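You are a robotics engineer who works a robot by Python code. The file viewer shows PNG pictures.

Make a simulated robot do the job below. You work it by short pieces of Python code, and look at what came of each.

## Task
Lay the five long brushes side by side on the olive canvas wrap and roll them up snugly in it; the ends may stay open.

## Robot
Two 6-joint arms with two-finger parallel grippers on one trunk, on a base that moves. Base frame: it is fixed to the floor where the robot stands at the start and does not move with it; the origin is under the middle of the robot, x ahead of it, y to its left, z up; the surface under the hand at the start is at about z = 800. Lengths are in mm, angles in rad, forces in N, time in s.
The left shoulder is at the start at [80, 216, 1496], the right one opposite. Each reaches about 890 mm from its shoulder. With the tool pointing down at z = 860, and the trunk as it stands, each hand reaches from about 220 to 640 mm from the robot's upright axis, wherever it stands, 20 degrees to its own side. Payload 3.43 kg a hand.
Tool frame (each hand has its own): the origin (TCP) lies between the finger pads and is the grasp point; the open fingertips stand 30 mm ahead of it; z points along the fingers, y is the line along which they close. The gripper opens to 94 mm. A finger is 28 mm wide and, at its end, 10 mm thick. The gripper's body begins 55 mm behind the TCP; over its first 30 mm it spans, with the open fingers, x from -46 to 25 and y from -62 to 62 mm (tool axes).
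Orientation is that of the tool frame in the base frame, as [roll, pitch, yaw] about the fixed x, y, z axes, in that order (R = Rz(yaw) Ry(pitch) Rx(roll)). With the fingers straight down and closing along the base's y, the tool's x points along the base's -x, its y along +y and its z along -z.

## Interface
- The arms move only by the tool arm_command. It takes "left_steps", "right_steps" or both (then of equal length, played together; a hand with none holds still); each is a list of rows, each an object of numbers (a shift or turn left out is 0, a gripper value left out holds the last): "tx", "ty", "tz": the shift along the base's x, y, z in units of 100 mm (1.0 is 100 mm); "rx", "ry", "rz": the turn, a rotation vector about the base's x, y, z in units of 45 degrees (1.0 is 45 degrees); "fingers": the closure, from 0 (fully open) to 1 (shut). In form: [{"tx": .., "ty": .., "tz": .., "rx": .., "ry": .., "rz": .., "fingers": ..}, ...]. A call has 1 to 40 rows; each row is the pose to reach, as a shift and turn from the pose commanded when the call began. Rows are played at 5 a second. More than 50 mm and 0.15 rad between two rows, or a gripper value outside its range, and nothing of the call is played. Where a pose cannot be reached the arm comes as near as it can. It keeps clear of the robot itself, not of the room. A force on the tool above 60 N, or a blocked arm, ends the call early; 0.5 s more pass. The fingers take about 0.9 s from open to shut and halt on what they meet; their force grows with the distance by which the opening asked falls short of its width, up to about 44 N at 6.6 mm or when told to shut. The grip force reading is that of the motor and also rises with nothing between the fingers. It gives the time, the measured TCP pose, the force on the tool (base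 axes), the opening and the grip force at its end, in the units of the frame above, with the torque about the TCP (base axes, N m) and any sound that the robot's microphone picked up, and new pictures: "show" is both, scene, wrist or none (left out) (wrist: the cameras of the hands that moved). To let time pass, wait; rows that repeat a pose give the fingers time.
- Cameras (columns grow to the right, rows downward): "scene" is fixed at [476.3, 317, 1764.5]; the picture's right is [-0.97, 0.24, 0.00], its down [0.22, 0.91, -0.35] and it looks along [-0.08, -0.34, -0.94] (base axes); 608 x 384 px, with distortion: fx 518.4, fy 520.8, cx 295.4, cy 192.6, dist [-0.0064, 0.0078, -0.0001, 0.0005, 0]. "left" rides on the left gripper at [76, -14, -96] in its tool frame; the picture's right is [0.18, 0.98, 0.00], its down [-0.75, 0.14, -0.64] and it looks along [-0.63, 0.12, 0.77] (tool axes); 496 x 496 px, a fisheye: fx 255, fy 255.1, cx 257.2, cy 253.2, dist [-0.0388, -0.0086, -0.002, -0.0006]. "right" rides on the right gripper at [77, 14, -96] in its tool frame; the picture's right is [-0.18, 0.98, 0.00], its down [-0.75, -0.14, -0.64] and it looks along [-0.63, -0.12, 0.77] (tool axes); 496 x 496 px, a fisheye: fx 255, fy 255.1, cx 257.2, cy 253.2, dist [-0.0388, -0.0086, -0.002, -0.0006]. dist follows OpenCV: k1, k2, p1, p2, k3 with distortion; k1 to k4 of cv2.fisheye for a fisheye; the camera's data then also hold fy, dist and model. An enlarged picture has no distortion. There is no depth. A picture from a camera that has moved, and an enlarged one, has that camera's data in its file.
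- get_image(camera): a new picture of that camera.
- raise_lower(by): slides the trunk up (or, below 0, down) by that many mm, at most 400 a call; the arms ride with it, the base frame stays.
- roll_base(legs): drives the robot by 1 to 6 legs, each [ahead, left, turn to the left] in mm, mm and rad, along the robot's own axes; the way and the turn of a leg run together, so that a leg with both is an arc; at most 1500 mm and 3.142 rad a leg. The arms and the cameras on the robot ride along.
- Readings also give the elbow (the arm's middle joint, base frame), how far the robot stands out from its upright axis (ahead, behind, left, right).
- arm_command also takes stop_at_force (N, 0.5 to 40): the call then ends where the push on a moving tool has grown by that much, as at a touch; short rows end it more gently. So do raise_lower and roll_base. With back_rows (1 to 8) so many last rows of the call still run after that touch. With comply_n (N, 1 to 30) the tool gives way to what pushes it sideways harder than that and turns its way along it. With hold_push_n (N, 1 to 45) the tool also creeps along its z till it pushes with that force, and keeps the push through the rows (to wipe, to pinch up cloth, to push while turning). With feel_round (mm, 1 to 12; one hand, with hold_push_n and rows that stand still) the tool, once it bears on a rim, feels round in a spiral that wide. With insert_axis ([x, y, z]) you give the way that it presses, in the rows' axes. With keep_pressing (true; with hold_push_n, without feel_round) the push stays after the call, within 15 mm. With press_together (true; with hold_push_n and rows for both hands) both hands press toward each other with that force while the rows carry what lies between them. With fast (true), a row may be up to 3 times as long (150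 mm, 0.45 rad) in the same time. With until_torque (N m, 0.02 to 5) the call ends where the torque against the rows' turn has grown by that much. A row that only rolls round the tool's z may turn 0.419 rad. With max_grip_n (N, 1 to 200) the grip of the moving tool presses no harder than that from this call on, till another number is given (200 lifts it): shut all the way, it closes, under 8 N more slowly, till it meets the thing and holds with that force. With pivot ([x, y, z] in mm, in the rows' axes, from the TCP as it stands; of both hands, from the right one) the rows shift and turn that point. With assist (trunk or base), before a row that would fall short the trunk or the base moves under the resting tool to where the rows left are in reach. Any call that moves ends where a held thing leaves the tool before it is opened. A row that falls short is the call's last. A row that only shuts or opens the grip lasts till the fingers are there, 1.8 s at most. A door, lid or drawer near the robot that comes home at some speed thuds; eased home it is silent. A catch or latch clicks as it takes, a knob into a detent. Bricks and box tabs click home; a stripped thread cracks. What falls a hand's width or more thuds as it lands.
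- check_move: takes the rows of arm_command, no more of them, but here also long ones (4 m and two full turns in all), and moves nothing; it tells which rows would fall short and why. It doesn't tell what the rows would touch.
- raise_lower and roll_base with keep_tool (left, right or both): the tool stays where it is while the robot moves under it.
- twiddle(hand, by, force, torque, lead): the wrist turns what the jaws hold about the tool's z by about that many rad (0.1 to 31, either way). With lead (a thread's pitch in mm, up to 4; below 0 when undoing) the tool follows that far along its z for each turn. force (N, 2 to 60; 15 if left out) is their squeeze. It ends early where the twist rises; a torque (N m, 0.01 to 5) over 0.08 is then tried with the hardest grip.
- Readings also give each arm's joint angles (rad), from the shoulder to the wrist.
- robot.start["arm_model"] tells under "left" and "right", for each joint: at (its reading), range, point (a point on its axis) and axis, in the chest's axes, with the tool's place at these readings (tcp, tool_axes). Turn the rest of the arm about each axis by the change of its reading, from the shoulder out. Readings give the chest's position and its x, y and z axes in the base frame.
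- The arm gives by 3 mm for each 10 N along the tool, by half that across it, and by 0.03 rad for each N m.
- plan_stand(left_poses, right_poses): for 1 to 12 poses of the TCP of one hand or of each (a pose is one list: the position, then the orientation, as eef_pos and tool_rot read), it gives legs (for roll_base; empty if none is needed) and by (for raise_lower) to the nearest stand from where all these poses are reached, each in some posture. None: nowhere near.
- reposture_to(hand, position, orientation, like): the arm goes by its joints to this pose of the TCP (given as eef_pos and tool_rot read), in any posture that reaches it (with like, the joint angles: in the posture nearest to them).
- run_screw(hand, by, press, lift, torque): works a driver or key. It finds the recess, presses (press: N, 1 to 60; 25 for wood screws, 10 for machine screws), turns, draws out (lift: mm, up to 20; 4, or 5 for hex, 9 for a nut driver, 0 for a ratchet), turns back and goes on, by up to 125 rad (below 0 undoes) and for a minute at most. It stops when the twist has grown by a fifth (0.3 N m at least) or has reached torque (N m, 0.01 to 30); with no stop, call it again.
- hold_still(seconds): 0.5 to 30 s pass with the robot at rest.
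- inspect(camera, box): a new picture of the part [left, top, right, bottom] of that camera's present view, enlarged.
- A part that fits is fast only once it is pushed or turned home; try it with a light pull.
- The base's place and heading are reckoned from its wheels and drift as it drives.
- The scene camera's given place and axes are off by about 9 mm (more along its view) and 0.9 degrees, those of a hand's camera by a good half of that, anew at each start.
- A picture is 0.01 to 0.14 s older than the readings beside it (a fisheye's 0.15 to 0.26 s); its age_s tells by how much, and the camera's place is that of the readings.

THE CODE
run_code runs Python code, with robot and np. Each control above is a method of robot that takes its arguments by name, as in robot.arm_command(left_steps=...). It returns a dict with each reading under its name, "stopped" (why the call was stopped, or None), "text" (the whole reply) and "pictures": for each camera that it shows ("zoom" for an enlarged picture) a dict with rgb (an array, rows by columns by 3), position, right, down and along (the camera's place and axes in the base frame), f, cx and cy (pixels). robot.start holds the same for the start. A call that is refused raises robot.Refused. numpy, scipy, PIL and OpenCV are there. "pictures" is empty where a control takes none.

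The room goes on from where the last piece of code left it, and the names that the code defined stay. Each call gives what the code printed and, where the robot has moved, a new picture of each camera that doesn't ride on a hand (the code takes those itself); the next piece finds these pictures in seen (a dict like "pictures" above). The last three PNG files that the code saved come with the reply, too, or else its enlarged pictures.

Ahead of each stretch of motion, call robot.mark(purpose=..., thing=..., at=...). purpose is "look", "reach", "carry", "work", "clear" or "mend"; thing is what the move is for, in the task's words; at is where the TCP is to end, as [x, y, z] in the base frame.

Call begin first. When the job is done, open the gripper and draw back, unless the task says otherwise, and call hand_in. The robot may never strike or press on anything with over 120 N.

Request:
begin()

```text
The code runs in /workdir/runs/start0.
time_s: 0.0
left_eef_pos: [522.7, 392.9, 1059.0]
left_tool_rot: [3.14, -0.001, -3.141]
left_wrist_force: [0.9, 0.1, 0.0]
left_ft_torque: [-0.04, -0.01, 0.02]
left_grip_width: 94.2
left_grip_force: 0.0
left_joint angles: [0.382, 0.368, 0.0, 1.546, 0.0, -1.916, -0.382]
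left_elbow: [230.6, 277.2, 1172.2]
right_eef_pos: [482.4, -88.3, 1046.5]
right_tool_rot: [3.14, 0.0, 3.141]
right_wrist_force: [-0.2, 0.1, -0.4]
right_ft_torque: [0.02, -0.02, -0.02]
right_grip_width: 94.0
right_grip_force: 0.1
right_joint angles: [-0.305, 0.211, 0.0, 1.737, 0.0, -1.948, 0.305]
right_elbow: [186.5, -181.4, 1149.9]
trunk travel left (down, up): [-827.0, 13.0]
robot x, y, heading: [-1.5, -1.3, -0.002]
stands out: [572.0, 332.0, 456.0, 304.0]
chest position: [0.5, -0.9, 1515.3]
chest axes: [[1.0, 0.0, -0.0002], [0.0, 1.0, -0.0001], [0.0002, 0.0001, 1.0]]
at 0 s; pictures: scene
```

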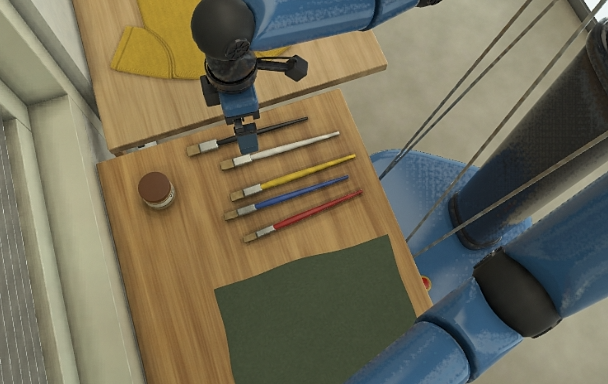

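```python
import numpy as np, cv2
from PIL import Image
print(robot.start.keys())
print(robot.start['arm_model'])
ims={}
for c in ['scene','left','right']:
    r=robot.get_image(camera=c)
    print(r['text'])
    p=r['pictures'][c]
    ims[c]=p
    print({k:v for k,v in p.items() if k!='rgb'})
    Image.fromarray(p['rgb']).resize((p['rgb'].shape[1]*2,p['rgb'].shape[0]*2),Image.LANCZOS).save(f'{c}.png')
```

```text
dict_keys(['stopped', 'text', 'time_s', 'left_eef_pos', 'left_tool_rot', 'left_wrist_force', 'left_ft_torque', 'left_grip_width', 'left_grip_force', 'left_joint angles', 'left_elbow', 'right_eef_pos', 'right_tool_rot', 'right_wrist_force', 'right_ft_torque', 'right_grip_width', 'right_grip_force', 'right_joint angles', 'right_elbow', 'trunk travel left (down, up)', 'robot x, y, heading', 'stands out', 'chest position', 'chest axes', 'pictures', 'arm_model'])
{'left': {'at': [0.38275, 0.36896, 0.0, 1.54671, 0.0, -1.91567, -0.38275], 'range': [[-1.8675, 1.8675], [-1.15192, 2.16421], [0.0, 0.0], [0.03491, 2.56563], [-2.86234, 2.86234], [-2.00713, 2.00713], [-3.00197, 3.00197]], 'point': [[79.6, 215.5, 82.1], [79.7, 215.5, -19.8], [116.0, 230.2, -121.2], [233.0, 277.3, -344.4], [333.3, 317.7, -344.9], [521.8, 393.6, -271.8], [521.8, 393.6, -341.8]], 'axis': [[-0.0002, -0.0001, 1.0], [0.3735, -0.9276, 0.0], [0.0, 0.0, 0.0], [0.3735, -0.9276, 0.0], [-0.8729, -0.3515, -0.3383], [0.3735, -0.9276, 0.0], [-0.0002, -0.0001, 1.0]], 'slides': [False, False, False, False, False, False, False], 'tcp': [521.8, 393.6, -476.8], 'tool_axes': [[-1.0, 0.0, -0.0002], [0.0, 1.0, 0.0001], [0.0002, 0.0001, -1.0]]}, 'right': {'at': [-0.30578, 0.21171, 0.0, 1.7359, 0.0, -1.94761, 0.30578], 'range': [[-1.8675, 1.8675], [-1.15192, 2.16421], [0.0, 0.0], [0.03491, 2.56563], [-2.86234, 2.86234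], [-2.00713, 2.00713], [-3.00197, 3.00197]], 'point': [[79.6, -215.7, 82.1], [79.7, -215.7, -19.8], [101.5, -208.8, -126.1], [186.9, -181.9, -366.3], [290.0, -149.3, -363.3], [481.4, -88.9, -283.8], [481.4, -88.9, -353.8]], 'axis': [[0.0002, 0.0001, -1.0], [0.301, -0.9536, 0.0], [0.0, 0.0, 0.0], [0.301, -0.9536, 0.0], [0.8866, 0.2799, 0.3682], [0.301, -0.9536, 0.0001], [0.0002, 0.0, -1.0]], 'slides': [False, False, False, False, False, False, False], 'tcp': [481.5, -88.9, -488.8], 'tool_axes': [[-1.0, 0.0, -0.0002], [0.0, 1.0, 0.0], [0.0002, 0.0, -1.0]]}}
taken
{'position': array([ 476.3,  317. , 1764.5]), 'right': array([-0.9716,  0.2367,  0.    ]), 'down': array([ 0.2216,  0.9097, -0.3512]), 'along': array([-0.0831, -0.3413, -0.9363]), 'f': 518.4, 'cx': 295.4, 'cy': 192.6, 'fy': 520.8, 'dist': array([-0.0064,  0.0078, -0.0001,  0.0005,  0.    ]), 'model': 'radial', 'age_s': 0.126}
taken
{'position': array([ 444.5,  377.7, 1155.8]), 'right': array([-1.838e-01,  9.830e-01, -4.000e-04]), 'down': array([0.7546, 0.1414, 0.6408]), 'along': array([ 0.63  ,  0.1175, -0.7677]), 'f': 255.0, 'cx': 257.2, 'cy': 253.2, 'fy': 255.1, 'dist': array([-0.0388, -0.0086, -0.002 , -0.0006]), 'model': 'fisheye', 'age_s': 0.223}
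taken
{'position': array([ 405.5,  -73.8, 1140.8]), 'right': array([ 0.1837,  0.983 , -0.    ]), 'down': array([ 0.7536, -0.1407,  0.642 ]), 'along': array([ 0.6311, -0.1179, -0.7667]), 'f': 255.0, 'cx': 257.2, 'cy': 253.2, 'fy': 255.1, 'dist': array([-0.0388, -0.0086, -0.002 , -0.0006]), 'model': 'fisheye', 'age_s': 0.234}
at 0 s; pictures: scene.png, left.png, right.png
```

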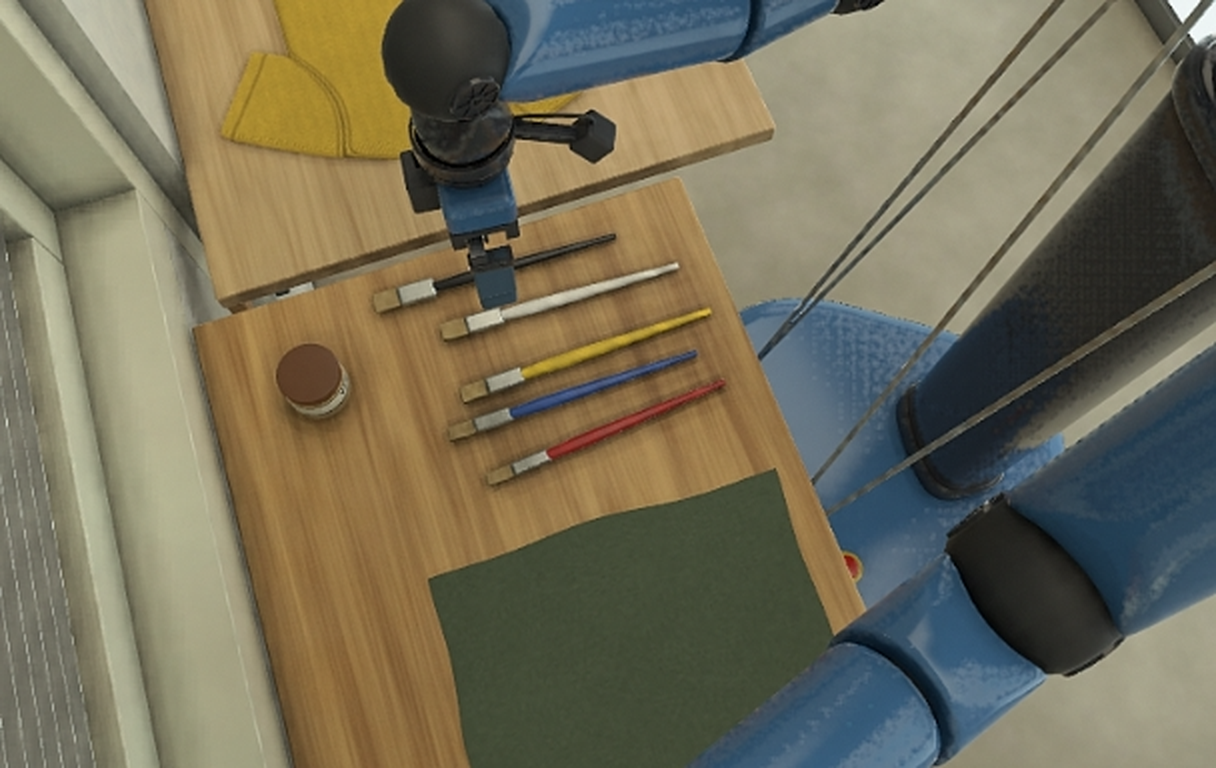

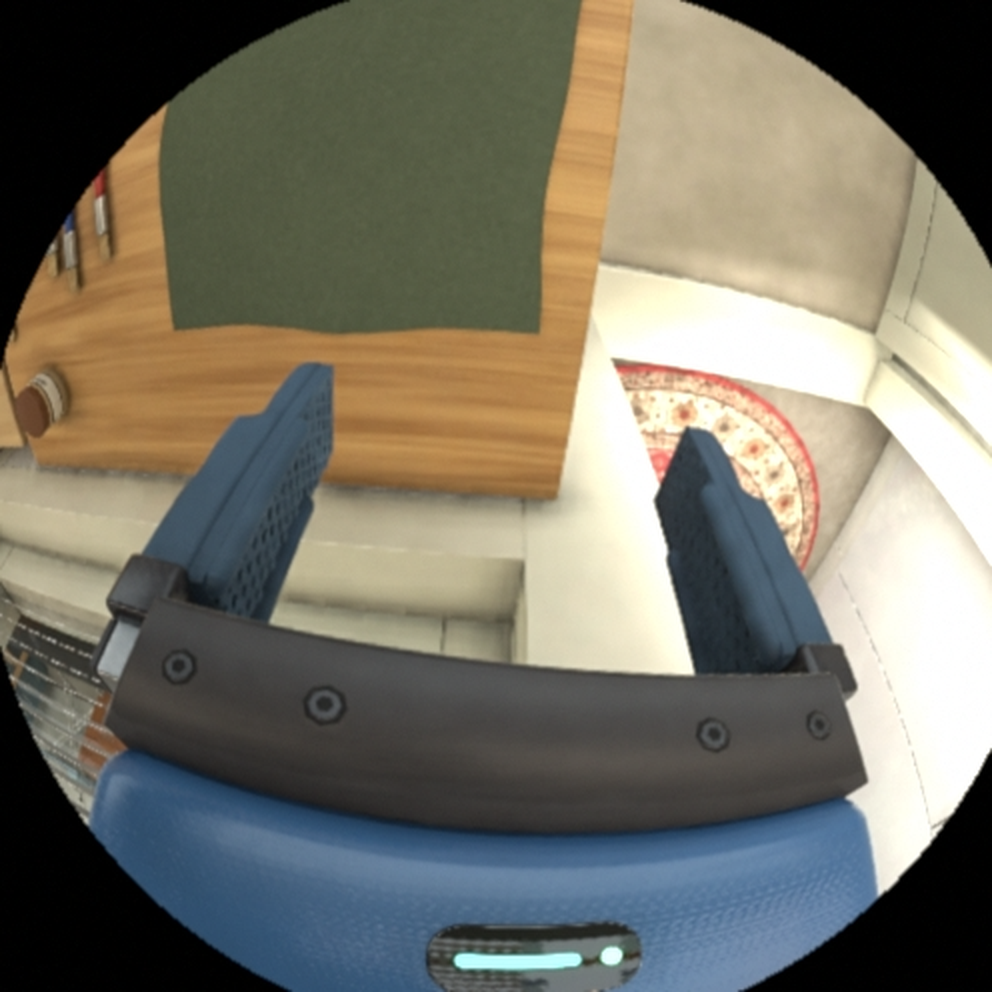

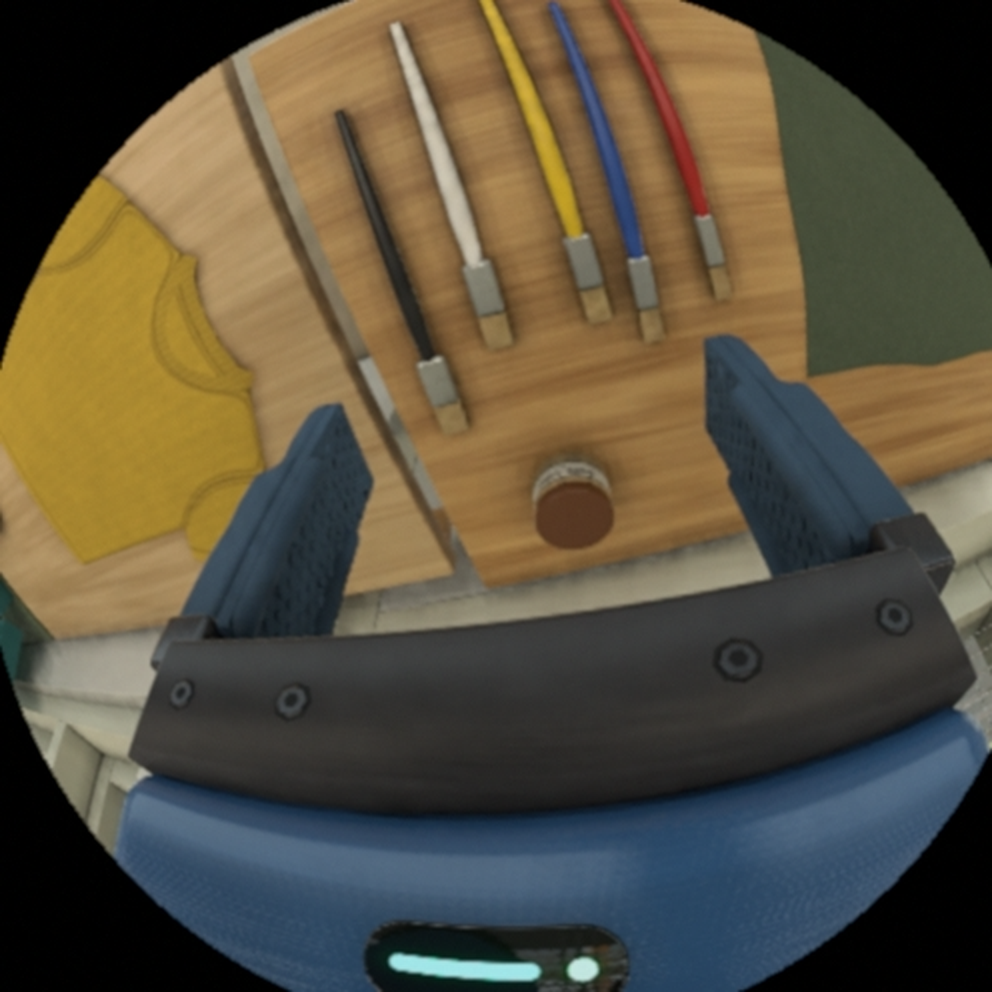

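```python
from scipy.spatial.transform import Rotation as Rot
def proj(p,P):
    P=np.asarray(P,float); d=P-p['position']
    x=d@p['right']; y=d@p['down']; z=d@p['along']
    fx=p['f']; fy=p.get('fy',fx); m=p.get('model',None); k=p.get('dist',None)
    if m=='fisheye':
        r=np.hypot(x,y); th=np.arctan2(r,z)
        td=th*(1+k[0]*th**2+k[1]*th**4+k[2]*th**6+k[3]*th**8)
        s=td/np.maximum(r,1e-9); u=x*s; v=y*s
        bad=th>1.5
    else:
        u=x/z; v=y/z; bad=z<=0
        if k is not None:
            r2=u*u+v*v; rad=1+k[0]*r2+k[1]*r2**2+k[4]*r2**3
            u,v=u*rad+2*k[2]*u*v+k[3]*(r2+2*u*u), v*rad+k[2]*(r2+2*v*v)+2*k[3]*u*v
    U=np.where(bad,-1e4,u*fx+p['cx']); V=np.where(bad,-1e4,v*fy+p['cy'])
    return np.stack([U,V],-1)
def ray(p,uv):
    fx=p['f']; fy=p.get('fy',fx); m=p.get('model',None); k=p.get('dist',None)
    u=(uv[0]-p['cx'])/fx; v=(uv[1]-p['cy'])/fy
    if m=='fisheye':
        td=np.hypot(u,v); th=td
        for _ in range(20):
            th=td/(1+k[0]*th**2+k[1]*th**4+k[2]*th**6+k[3]*th**8)
        s=np.sin(th)/max(td,1e-9); d=np.array([u*s,v*s,np.cos(th)])
    else:
        if k is not None:
            q=cv2.undistortPoints(np.array([[[u,v]]],float),np.eye(3),np.array(k,float))[0,0]; u,v=q
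        d=np.array([u,v,1.])
    w=d[0]*p['right']+d[1]*p['down']+d[2]*p['along']
    return w/np.linalg.norm(w)
def bp(p,uv,z=800):
    w=ray(p,uv); t=(z-p['position'][2])/w[2]; return p['position']+t*w
def tri(obs):
    A=np.zeros((3,3)); b=np.zeros(3)
    for p,uv in obs:
        w=ray(p,uv); M=np.eye(3)-np.outer(w,w); A+=M; b+=M@p['position']
    X=np.linalg.solve(A,b)
    res=[np.linalg.norm(np.cross(X-p['position'],ray(p,uv))) for p,uv in obs]
    return X,res
def ortho(p,xr=(200,800),yr=(-300,560),z=800,s=1.4,grid=50,name=None):
    # picture: up = +x, left = +y
    H=int((xr[1]-xr[0])*s); W=int((yr[1]-yr[0])*s)
    X=xr[1]-(np.arange(H)+.5)/s; Y=yr[1]-(np.arange(W)+.5)/s
    P=np.stack(np.broadcast_arrays(X[:,None],Y[None,:],np.full((1,1),z)),-1).astype(float)
    uv=proj(p,P).astype(np.float32)
    o=cv2.remap(p['rgb'],uv[...,0],uv[...,1],cv2.INTER_CUBIC)
    raw=o.copy()
    if grid:
        ov=o.copy()
        for x in range(int(np.ceil(xr[0]/grid)*grid),int(xr[1])+1,grid):
            r=int((xr[1]-x)*s); cv2.line(ov,(0,r),(W,r),(255,255,255),1)
        for y in range(int(np.ceil(yr[0]/grid)*grid),int(yr[1])+1,grid):
            c=int((yr[1]-y)*s); cv2.line(ov,(c,0),(c,H),(255,255,255),1)
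        o=cv2.addWeighted(ov,.25,o,.75,0)
        for x in range(int(np.ceil(xr[0]/grid)*grid),int(xr[1])+1,grid):
            r=int((xr[1]-x)*s); cv2.putText(o,str(x),(2,r-2),0,.42,(0,255,255),1)
        for y in range(int(np.ceil(yr[0]/grid)*grid),int(yr[1])+1,grid):
            c=int((yr[1]-y)*s); cv2.putText(o,str(y),(c+2,12),0,.42,(0,255,255),1)
    if name: Image.fromarray(o).save(name)
    return raw
for c in ims: ortho(ims[c],xr=(150,800),name=f'o_{c}.png')
```

```text
at 0 s; pictures: o_scene.png, o_left.png, o_right.png
```

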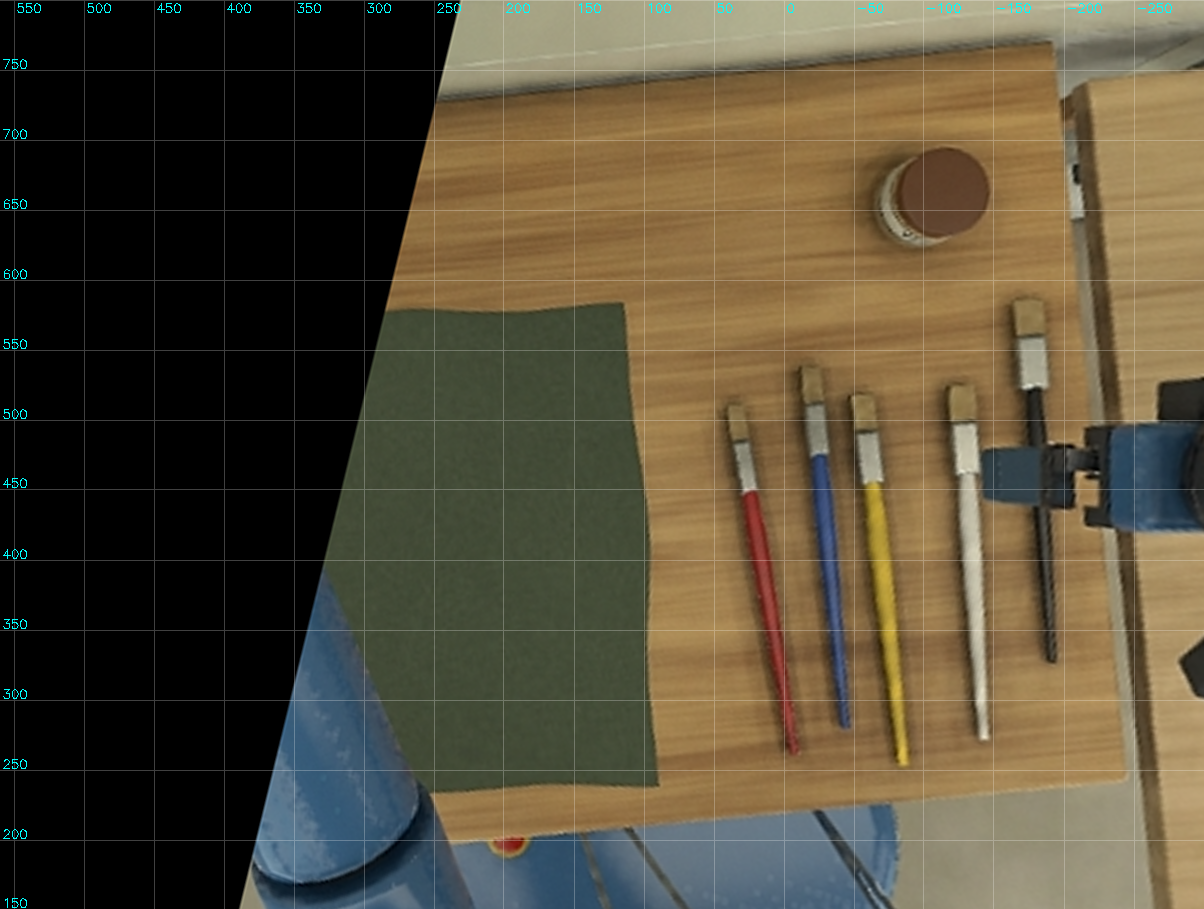

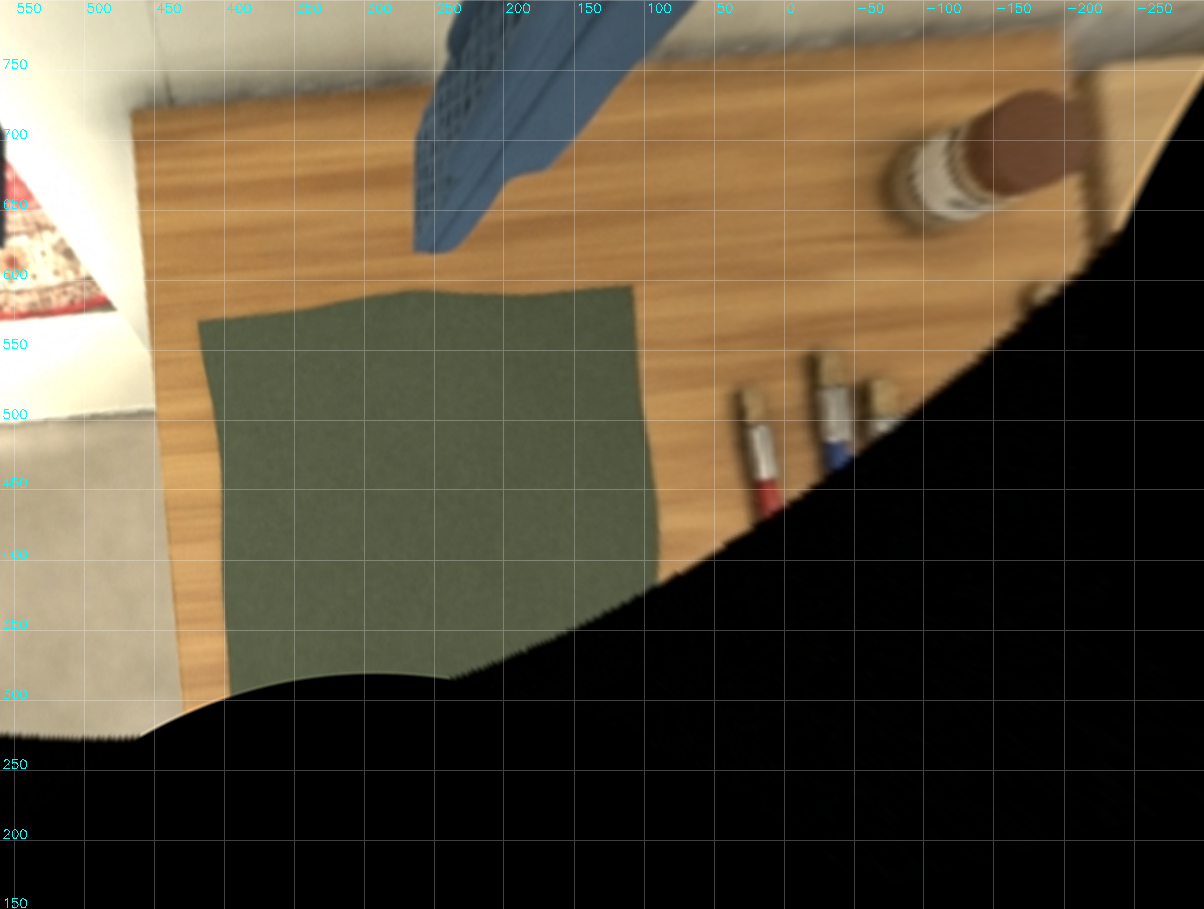

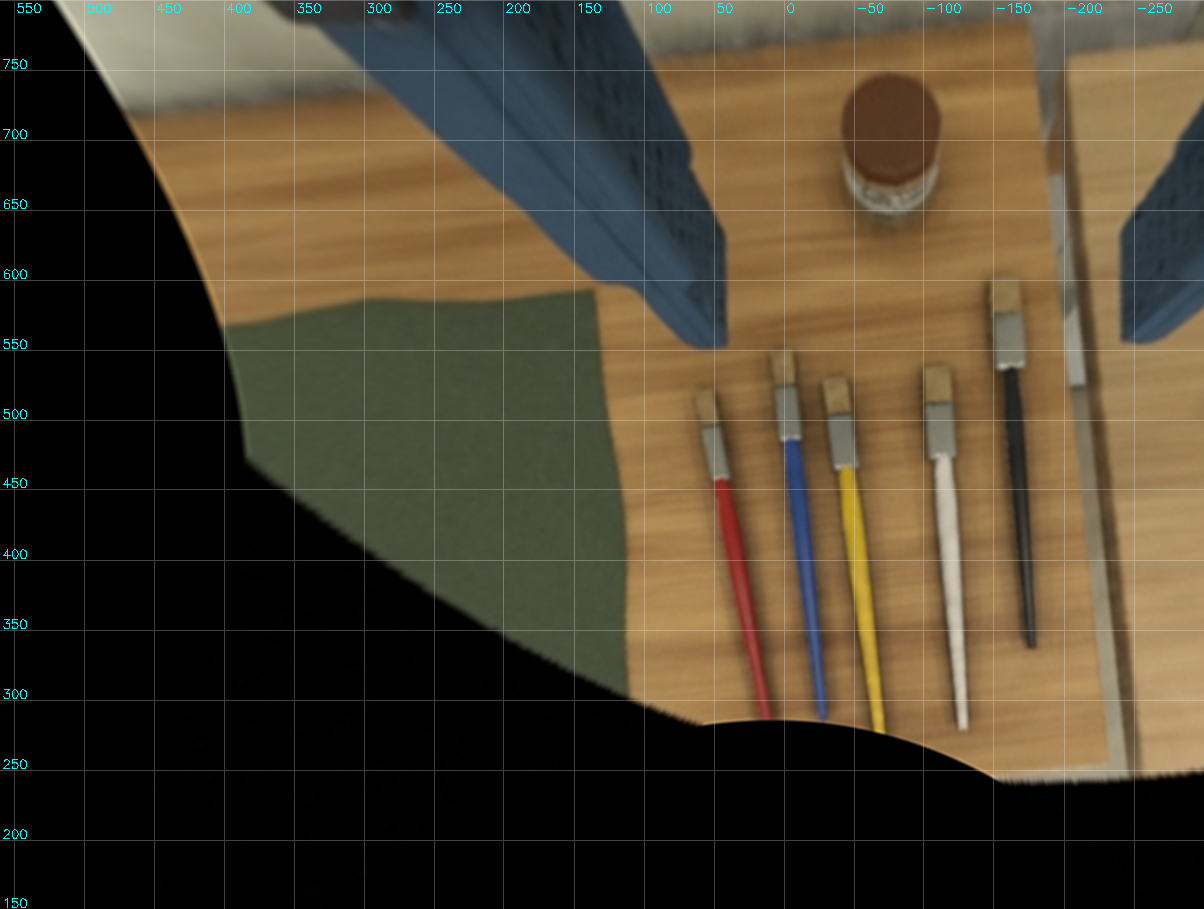

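```python
zs=[]
for cam,box in [('scene',[170,100,380,260]),('right',[150,0,400,250]),('scene',[200,220,440,384])]:
    r=robot.inspect(camera=cam,box=box)
    p=r['pictures']['zoom']; zs.append(p)
    print(p['rgb'].shape,{k:v for k,v in p.items() if k!='rgb'})
    Image.fromarray(p['rgb']).save(f'z{len(zs)}.png')
```

```text
(384, 608, 3) {'position': array([ 476.3,  317. , 1764.5]), 'right': array([-0.9716,  0.2367,  0.    ]), 'down': array([ 0.2216,  0.9097, -0.3512]), 'along': array([-0.0831, -0.3413, -0.9363]), 'f': 1249.5, 'cx': 353.2, 'cy': 222.1, 'age_s': 0.126}
(496, 496, 3) {'position': array([ 405.5,  -73.8, 1140.8]), 'right': array([ 0.1837,  0.983 , -0.    ]), 'down': array([ 0.7536, -0.1407,  0.642 ]), 'along': array([ 0.6311, -0.1179, -0.7667]), 'f': 115.6, 'cx': 247.8, 'cy': 247.8, 'age_s': 0.234}
(384, 608, 3) {'position': array([ 476.3,  317. , 1764.5]), 'right': array([-0.9716,  0.2367,  0.    ]), 'down': array([ 0.2216,  0.9097, -0.3512]), 'along': array([-0.0831, -0.3413, -0.9363]), 'f': 1217.3, 'cx': 246.3, 'cy': -64.1, 'age_s': 0.126}
at 0 s; pictures: z1.png, z2.png, z3.png
```

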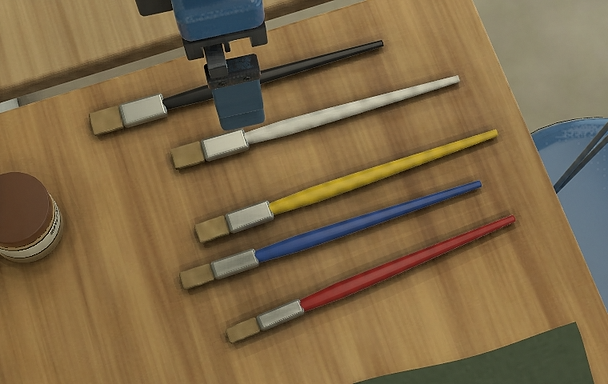

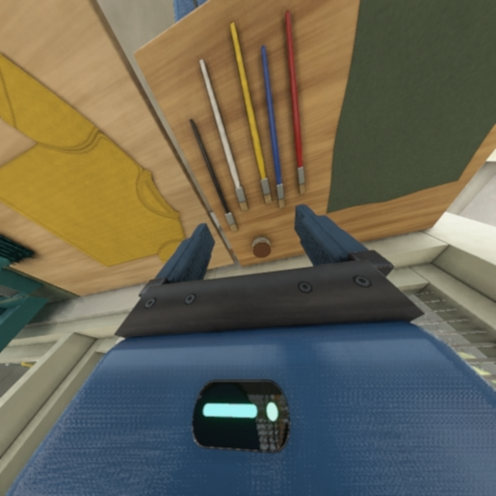

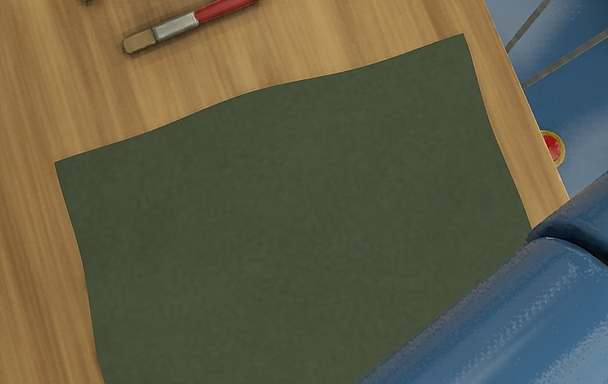

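```python
Z={}
for nm,cam,box in [('Lw','left',[100,0,400,250]),('La','left',[200,100,320,200]),('Lb','left',[170,170,340,330])]:
    r=robot.inspect(camera=cam,box=box)
    p=r['pictures']['zoom']; Z[nm]=p
    print(p['rgb'].shape,{k:v for k,v in p.items() if k!='rgb'})
    Image.fromarray(p['rgb']).resize((992,992),Image.LANCZOS).save(f'{nm}.png')
```

```text
(496, 496, 3) {'position': array([ 444.5,  377.7, 1155.8]), 'right': array([-1.838e-01,  9.830e-01, -4.000e-04]), 'down': array([0.7546, 0.1414, 0.6408]), 'along': array([ 0.63  ,  0.1175, -0.7677]), 'f': 115.6, 'cx': 247.8, 'cy': 247.8, 'age_s': 0.223}
(496, 496, 3) {'position': array([ 444.5,  377.7, 1155.8]), 'right': array([-1.838e-01,  9.830e-01, -4.000e-04]), 'down': array([0.7546, 0.1414, 0.6408]), 'along': array([ 0.63  ,  0.1175, -0.7677]), 'f': 881.1, 'cx': 235.5, 'cy': 658.3, 'age_s': 0.223}
(496, 496, 3) {'position': array([ 444.5,  377.7, 1155.8]), 'right': array([-1.838e-01,  9.830e-01, -4.000e-04]), 'down': array([0.7546, 0.1414, 0.6408]), 'along': array([ 0.63  ,  0.1175, -0.7677]), 'f': 682.2, 'cx': 254.8, 'cy': 257.9, 'age_s': 0.223}
at 0 s; pictures: Lw.png, La.png, Lb.png
```

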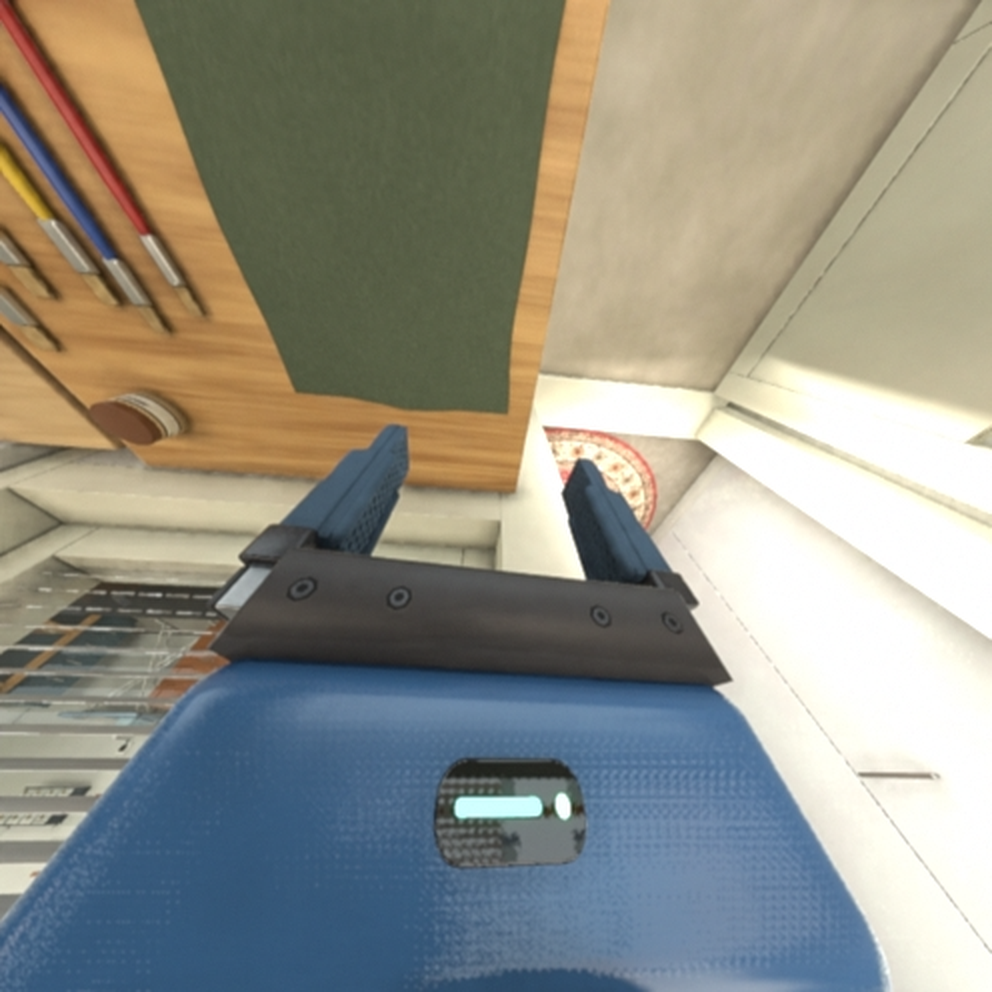

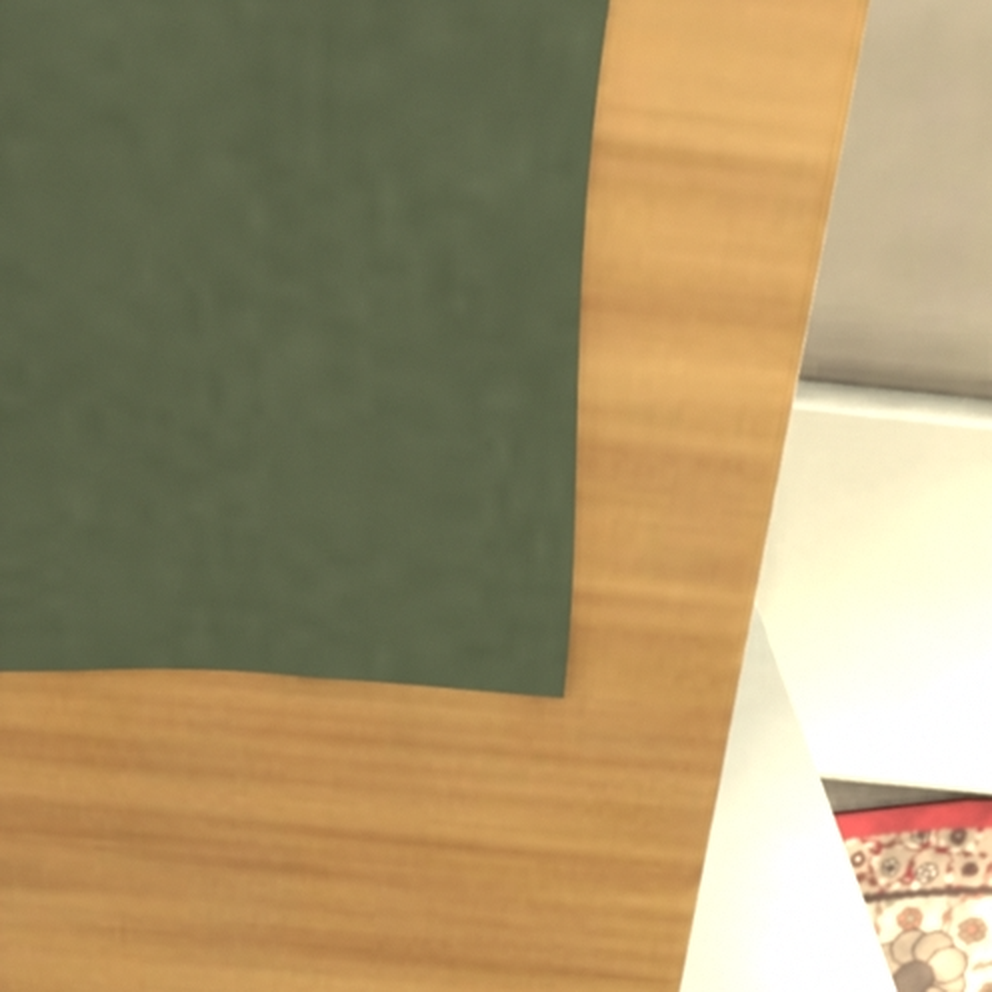

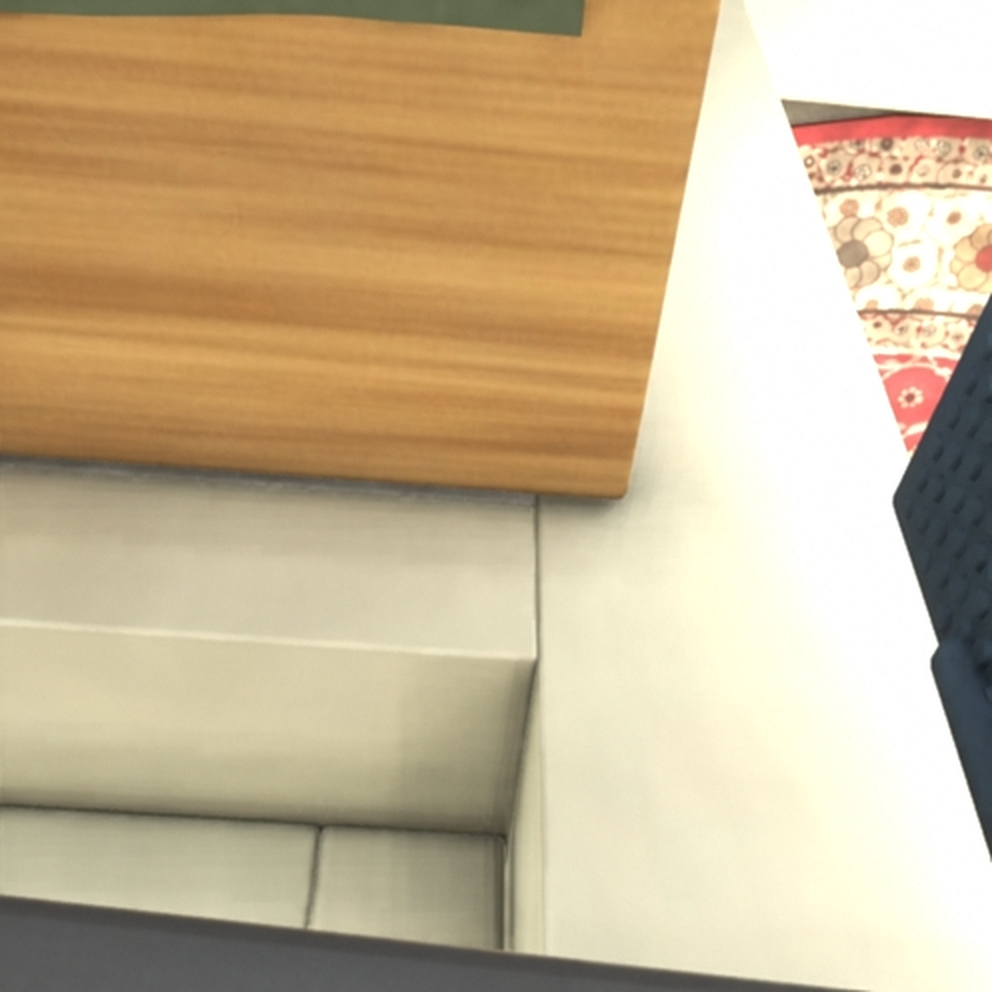

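```python
from scipy import ndimage as ndi
try:
    import matplotlib; matplotlib.use('Agg'); import matplotlib.pyplot as plt; print('mpl ok')
except Exception as e: print(e)
def edge_pts(p,axis):
    im=p['rgb'].astype(float); g=im[...,0]
    cloth=(im[...,1]>im[...,0])&(im[...,2]<im[...,1]-8)
    wood=(im[...,0]>im[...,1]+18)&(im[...,1]>im[...,2]+18)
    if axis==0: g=g.T; cloth=cloth.T; wood=wood.T
    pts=[]
    for r in range(2,g.shape[0]-2):
        for c in range(6,g.shape[1]-7):
            if cloth[r,c]!=cloth[r,c+1]:
                a,b=(c-4,c+5)
                if (cloth[r,a] and wood[r,b]) or (cloth[r,b] and wood[r,a]):
                    seg=g[r,a:b+1]; d=np.abs(np.diff(seg)); d=np.where(d>0.15*d.max(),d,0)**2
                    e=a+.5+(d*np.arange(len(d))).sum()/d.sum()
                    pts.append((e,r) if axis==1 else (r,e))
    return np.array([bp(p,q,810) for q in pts])
for nm,cam,box in [('Lc','left',[80,125,190,200]),('Ld','left',[170,125,280,200]),('Le','left',[235,70,310,175]),('Sa','scene',[205,240,310,306]),('Sb','scene',[295,215,400,281])]:
    Z[nm]=robot.inspect(camera=cam,box=box)['pictures']['zoom']
def plot(series,name,W=1200,H=300):
    out=np.full((H*len(series),W,3),255,np.uint8)
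    for i,ss in enumerate(series):
        al=np.vstack(ss); lo=al.min(0); hi=al.max(0)
        for j,s in enumerate(ss):
            for a,b in s:
                cv2.circle(out,(int((a-lo[0])/(hi[0]-lo[0])*(W-20)+10),int(i*H+H-10-(b-lo[1])/(hi[1]-lo[1])*(H-20))),1,[(255,0,0),(0,0,255),(0,150,0)][j%3],-1)
        cv2.putText(out,f'{lo.round(1)} {hi.round(1)}',(400,i*H+20),0,.5,(0,0,0),1)
    Image.fromarray(out).save(name)
def detr(ss):
    al=np.vstack(ss); k=np.polyfit(al[:,0],al[:,1],1)
    return [np.c_[s[:,0],s[:,1]-np.polyval(k,s[:,0])] for s in ss]
far=[edge_pts(Z[n],0) for n in ['Lc','Ld']]; far=[s[(s[:,0]>555)&(s[:,1]>125)&(s[:,1]<412)][:,[1,0]] for s in far]
lf=[edge_pts(Z[n],1) for n in ['Le']]; lf=[s[(s[:,1]>380)&(s[:,0]<562)][:,[0,1]] for s in lf]
rt=[edge_pts(Z[n],0) for n in ['Sa','Sb']]; rt=[s[(s[:,1]<125)&(s[:,0]<575)&(s[:,0]>248)][:,[0,1]] for s in rt]
plot([detr(far),detr(lf),detr(rt)],'edges.png')
# corner triangulation
for nm,o in {'cloth far-right':[('scene',(429/2-.25,579/2-.25)),('left',(174/2-.25,330/2-.25)),('right',(806/2-.25,377/2-.25))],
             'red tip':[('scene',(488/2,481/2)),('left',(108/2,258/2)),('right',(724/2,298/2))]}.items():
    print(nm,tri([(ims[c],uv) for c,uv in o]), tri([(ims[c],uv) for c,uv in o[1:]]))
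```

```text
No module named 'matplotlib'
cloth far-right (array([583.21351874, 122.05447554, 820.41677897]), [np.float64(3.88958863944045), np.float64(4.641285273395021), np.float64(1.2742905817373773)]) (array([585.54072626, 123.70395237, 818.73210099]), [np.float64(2.4288854725640405), np.float64(2.42888547256422)])
red tip (array([513.27220661,  47.54635928, 823.54167711]), [np.float64(5.531542297594532), np.float64(4.943968818663436), np.float64(1.213943405009909)]) (array([515.96430499,  49.67802985, 821.50085545]), [np.float64(1.6502409635869515), np.float64(1.650240963586747)])
at 0 s; pictures: edges.png
```

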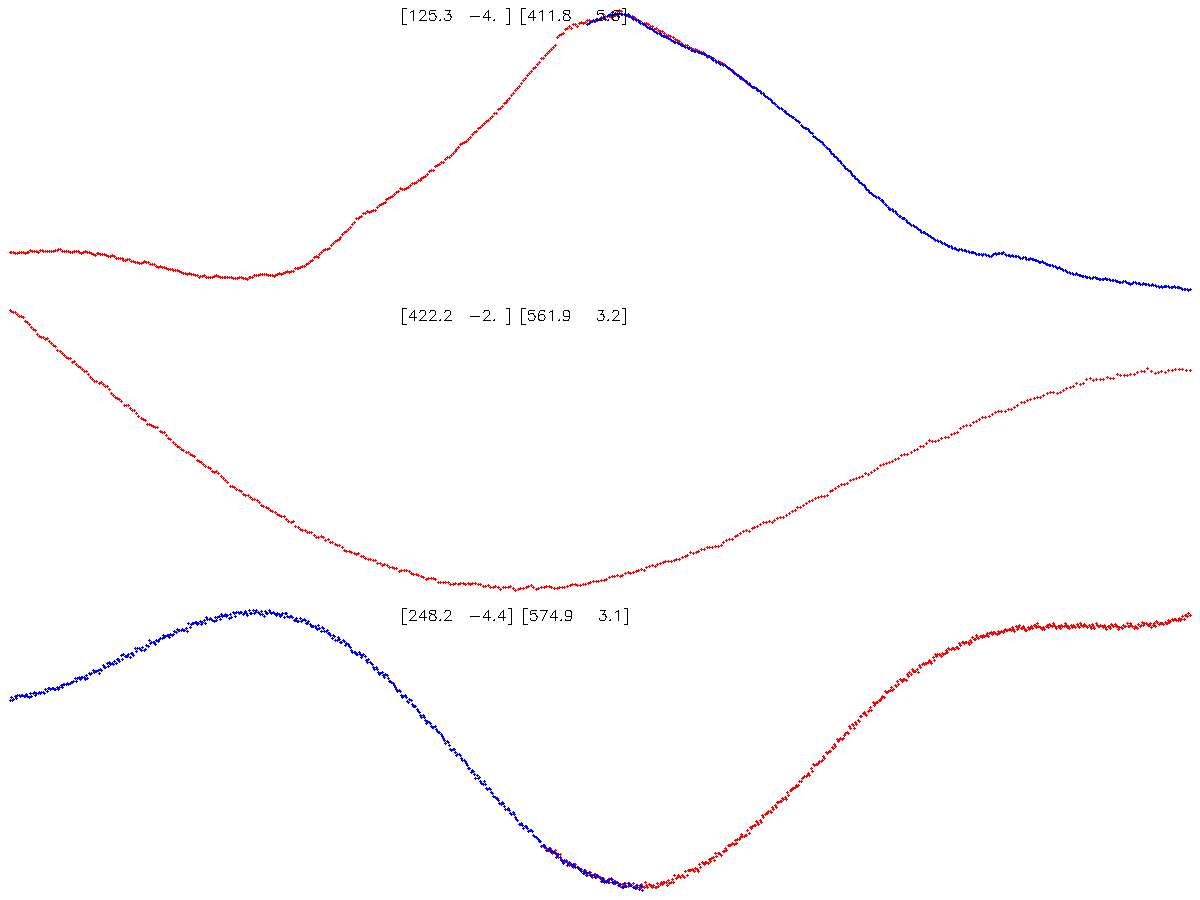

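```python
def Rof(rpy): return Rot.from_euler('xyz',rpy).as_matrix()
st=robot.start
def draw_fingers(p,pos,R,w,sc=2,tips=(30,),img=None):
    im=cv2.resize(p['rgb'],None,fx=sc,fy=sc,interpolation=cv2.INTER_CUBIC) if img is None else img
    for tz,col in zip(tips,[(255,0,0),(255,255,0),(0,255,0)]):
        for s in (-1,1):
            c=np.array([[14,s*w/2,tz],[-14,s*w/2,tz],[-14,s*(w/2+10),tz],[14,s*(w/2+10),tz]])
            uv=(proj(p,np.array(pos)+c@R.T)+.5)*sc-.5
            cv2.polylines(im,[uv.round().astype(np.int32)],True,col,1)
    return im
Image.fromarray(draw_fingers(ims['right'],st['right_eef_pos'],Rof(st['right_tool_rot']),94,tips=(30,10,50))).save('a.png')
p=robot.inspect(camera='scene',box=[180,40,330,165])['pictures']['zoom']
Image.fromarray(draw_fingers(p,st['right_eef_pos'],Rof(st['right_tool_rot']),94,tips=(30,10,50))).save('b.png')
```

```text
at 0 s; pictures: a.png, b.png
```

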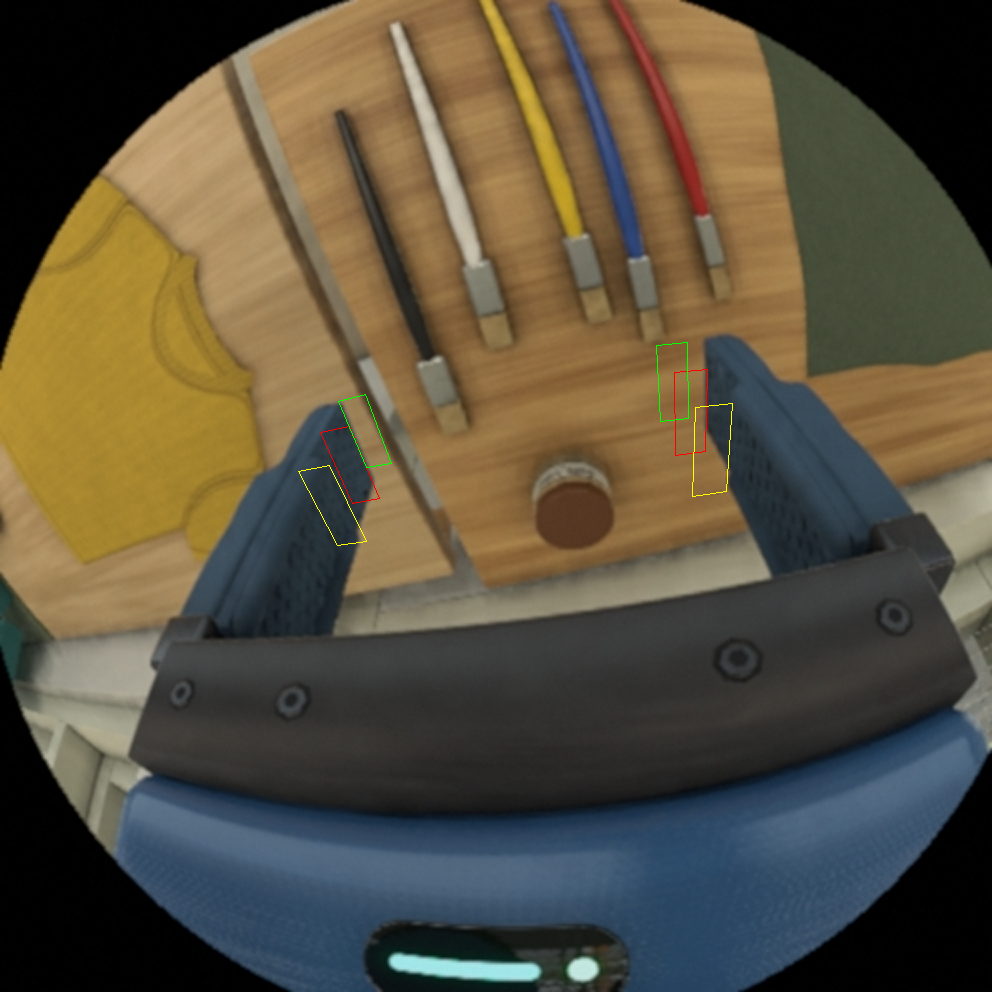

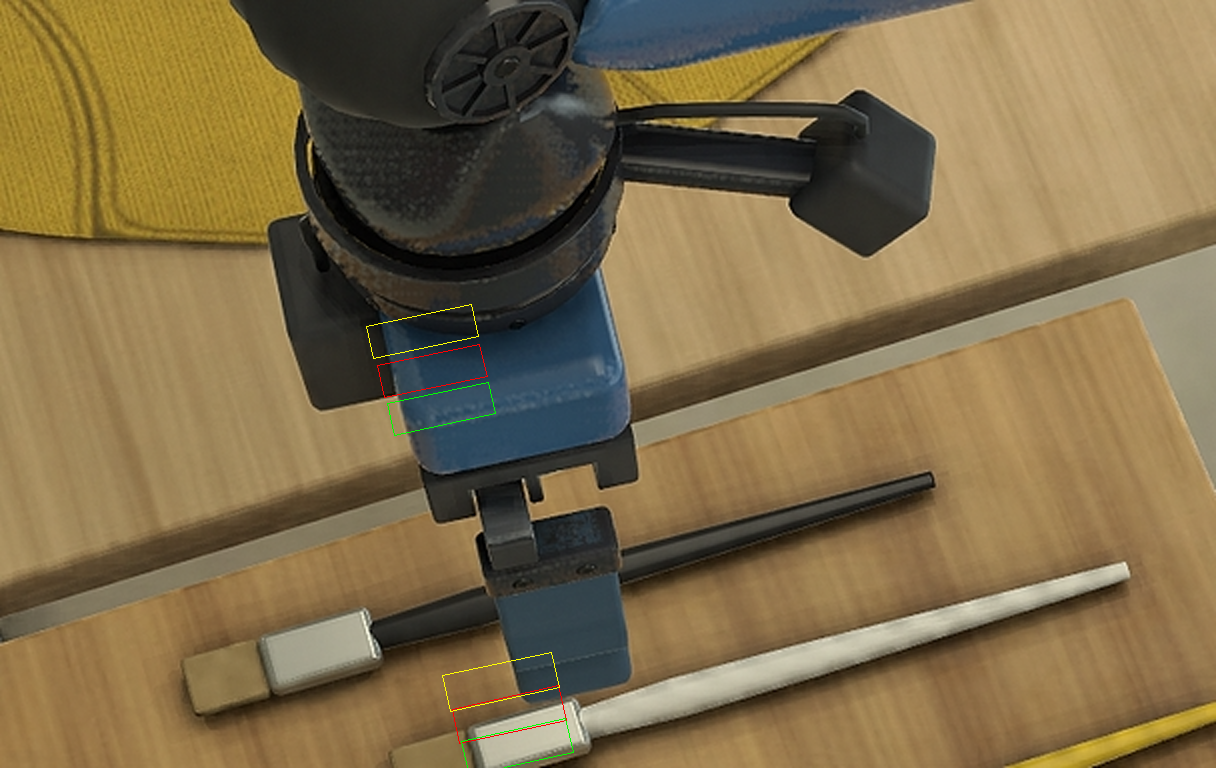

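```python
from scipy.optimize import least_squares
crops=[]
for cam,boxes in [('right',[[135,185,215,265],[335,150,415,230]]),('left',[[110,170,190,250],[310,200,390,280]])]:
    for i,b in enumerate(boxes):
        p=robot.inspect(camera=cam,box=b)['pictures']['zoom']; Z[f'f{cam}{i}']=p
        crops.append(cv2.convertScaleAbs(p['rgb'],alpha=1.6))
Image.fromarray(np.vstack([np.hstack(crops[:2]),np.hstack(crops[2:])])).save('a.png')
```

```text
at 0 s; pictures: a.png
```

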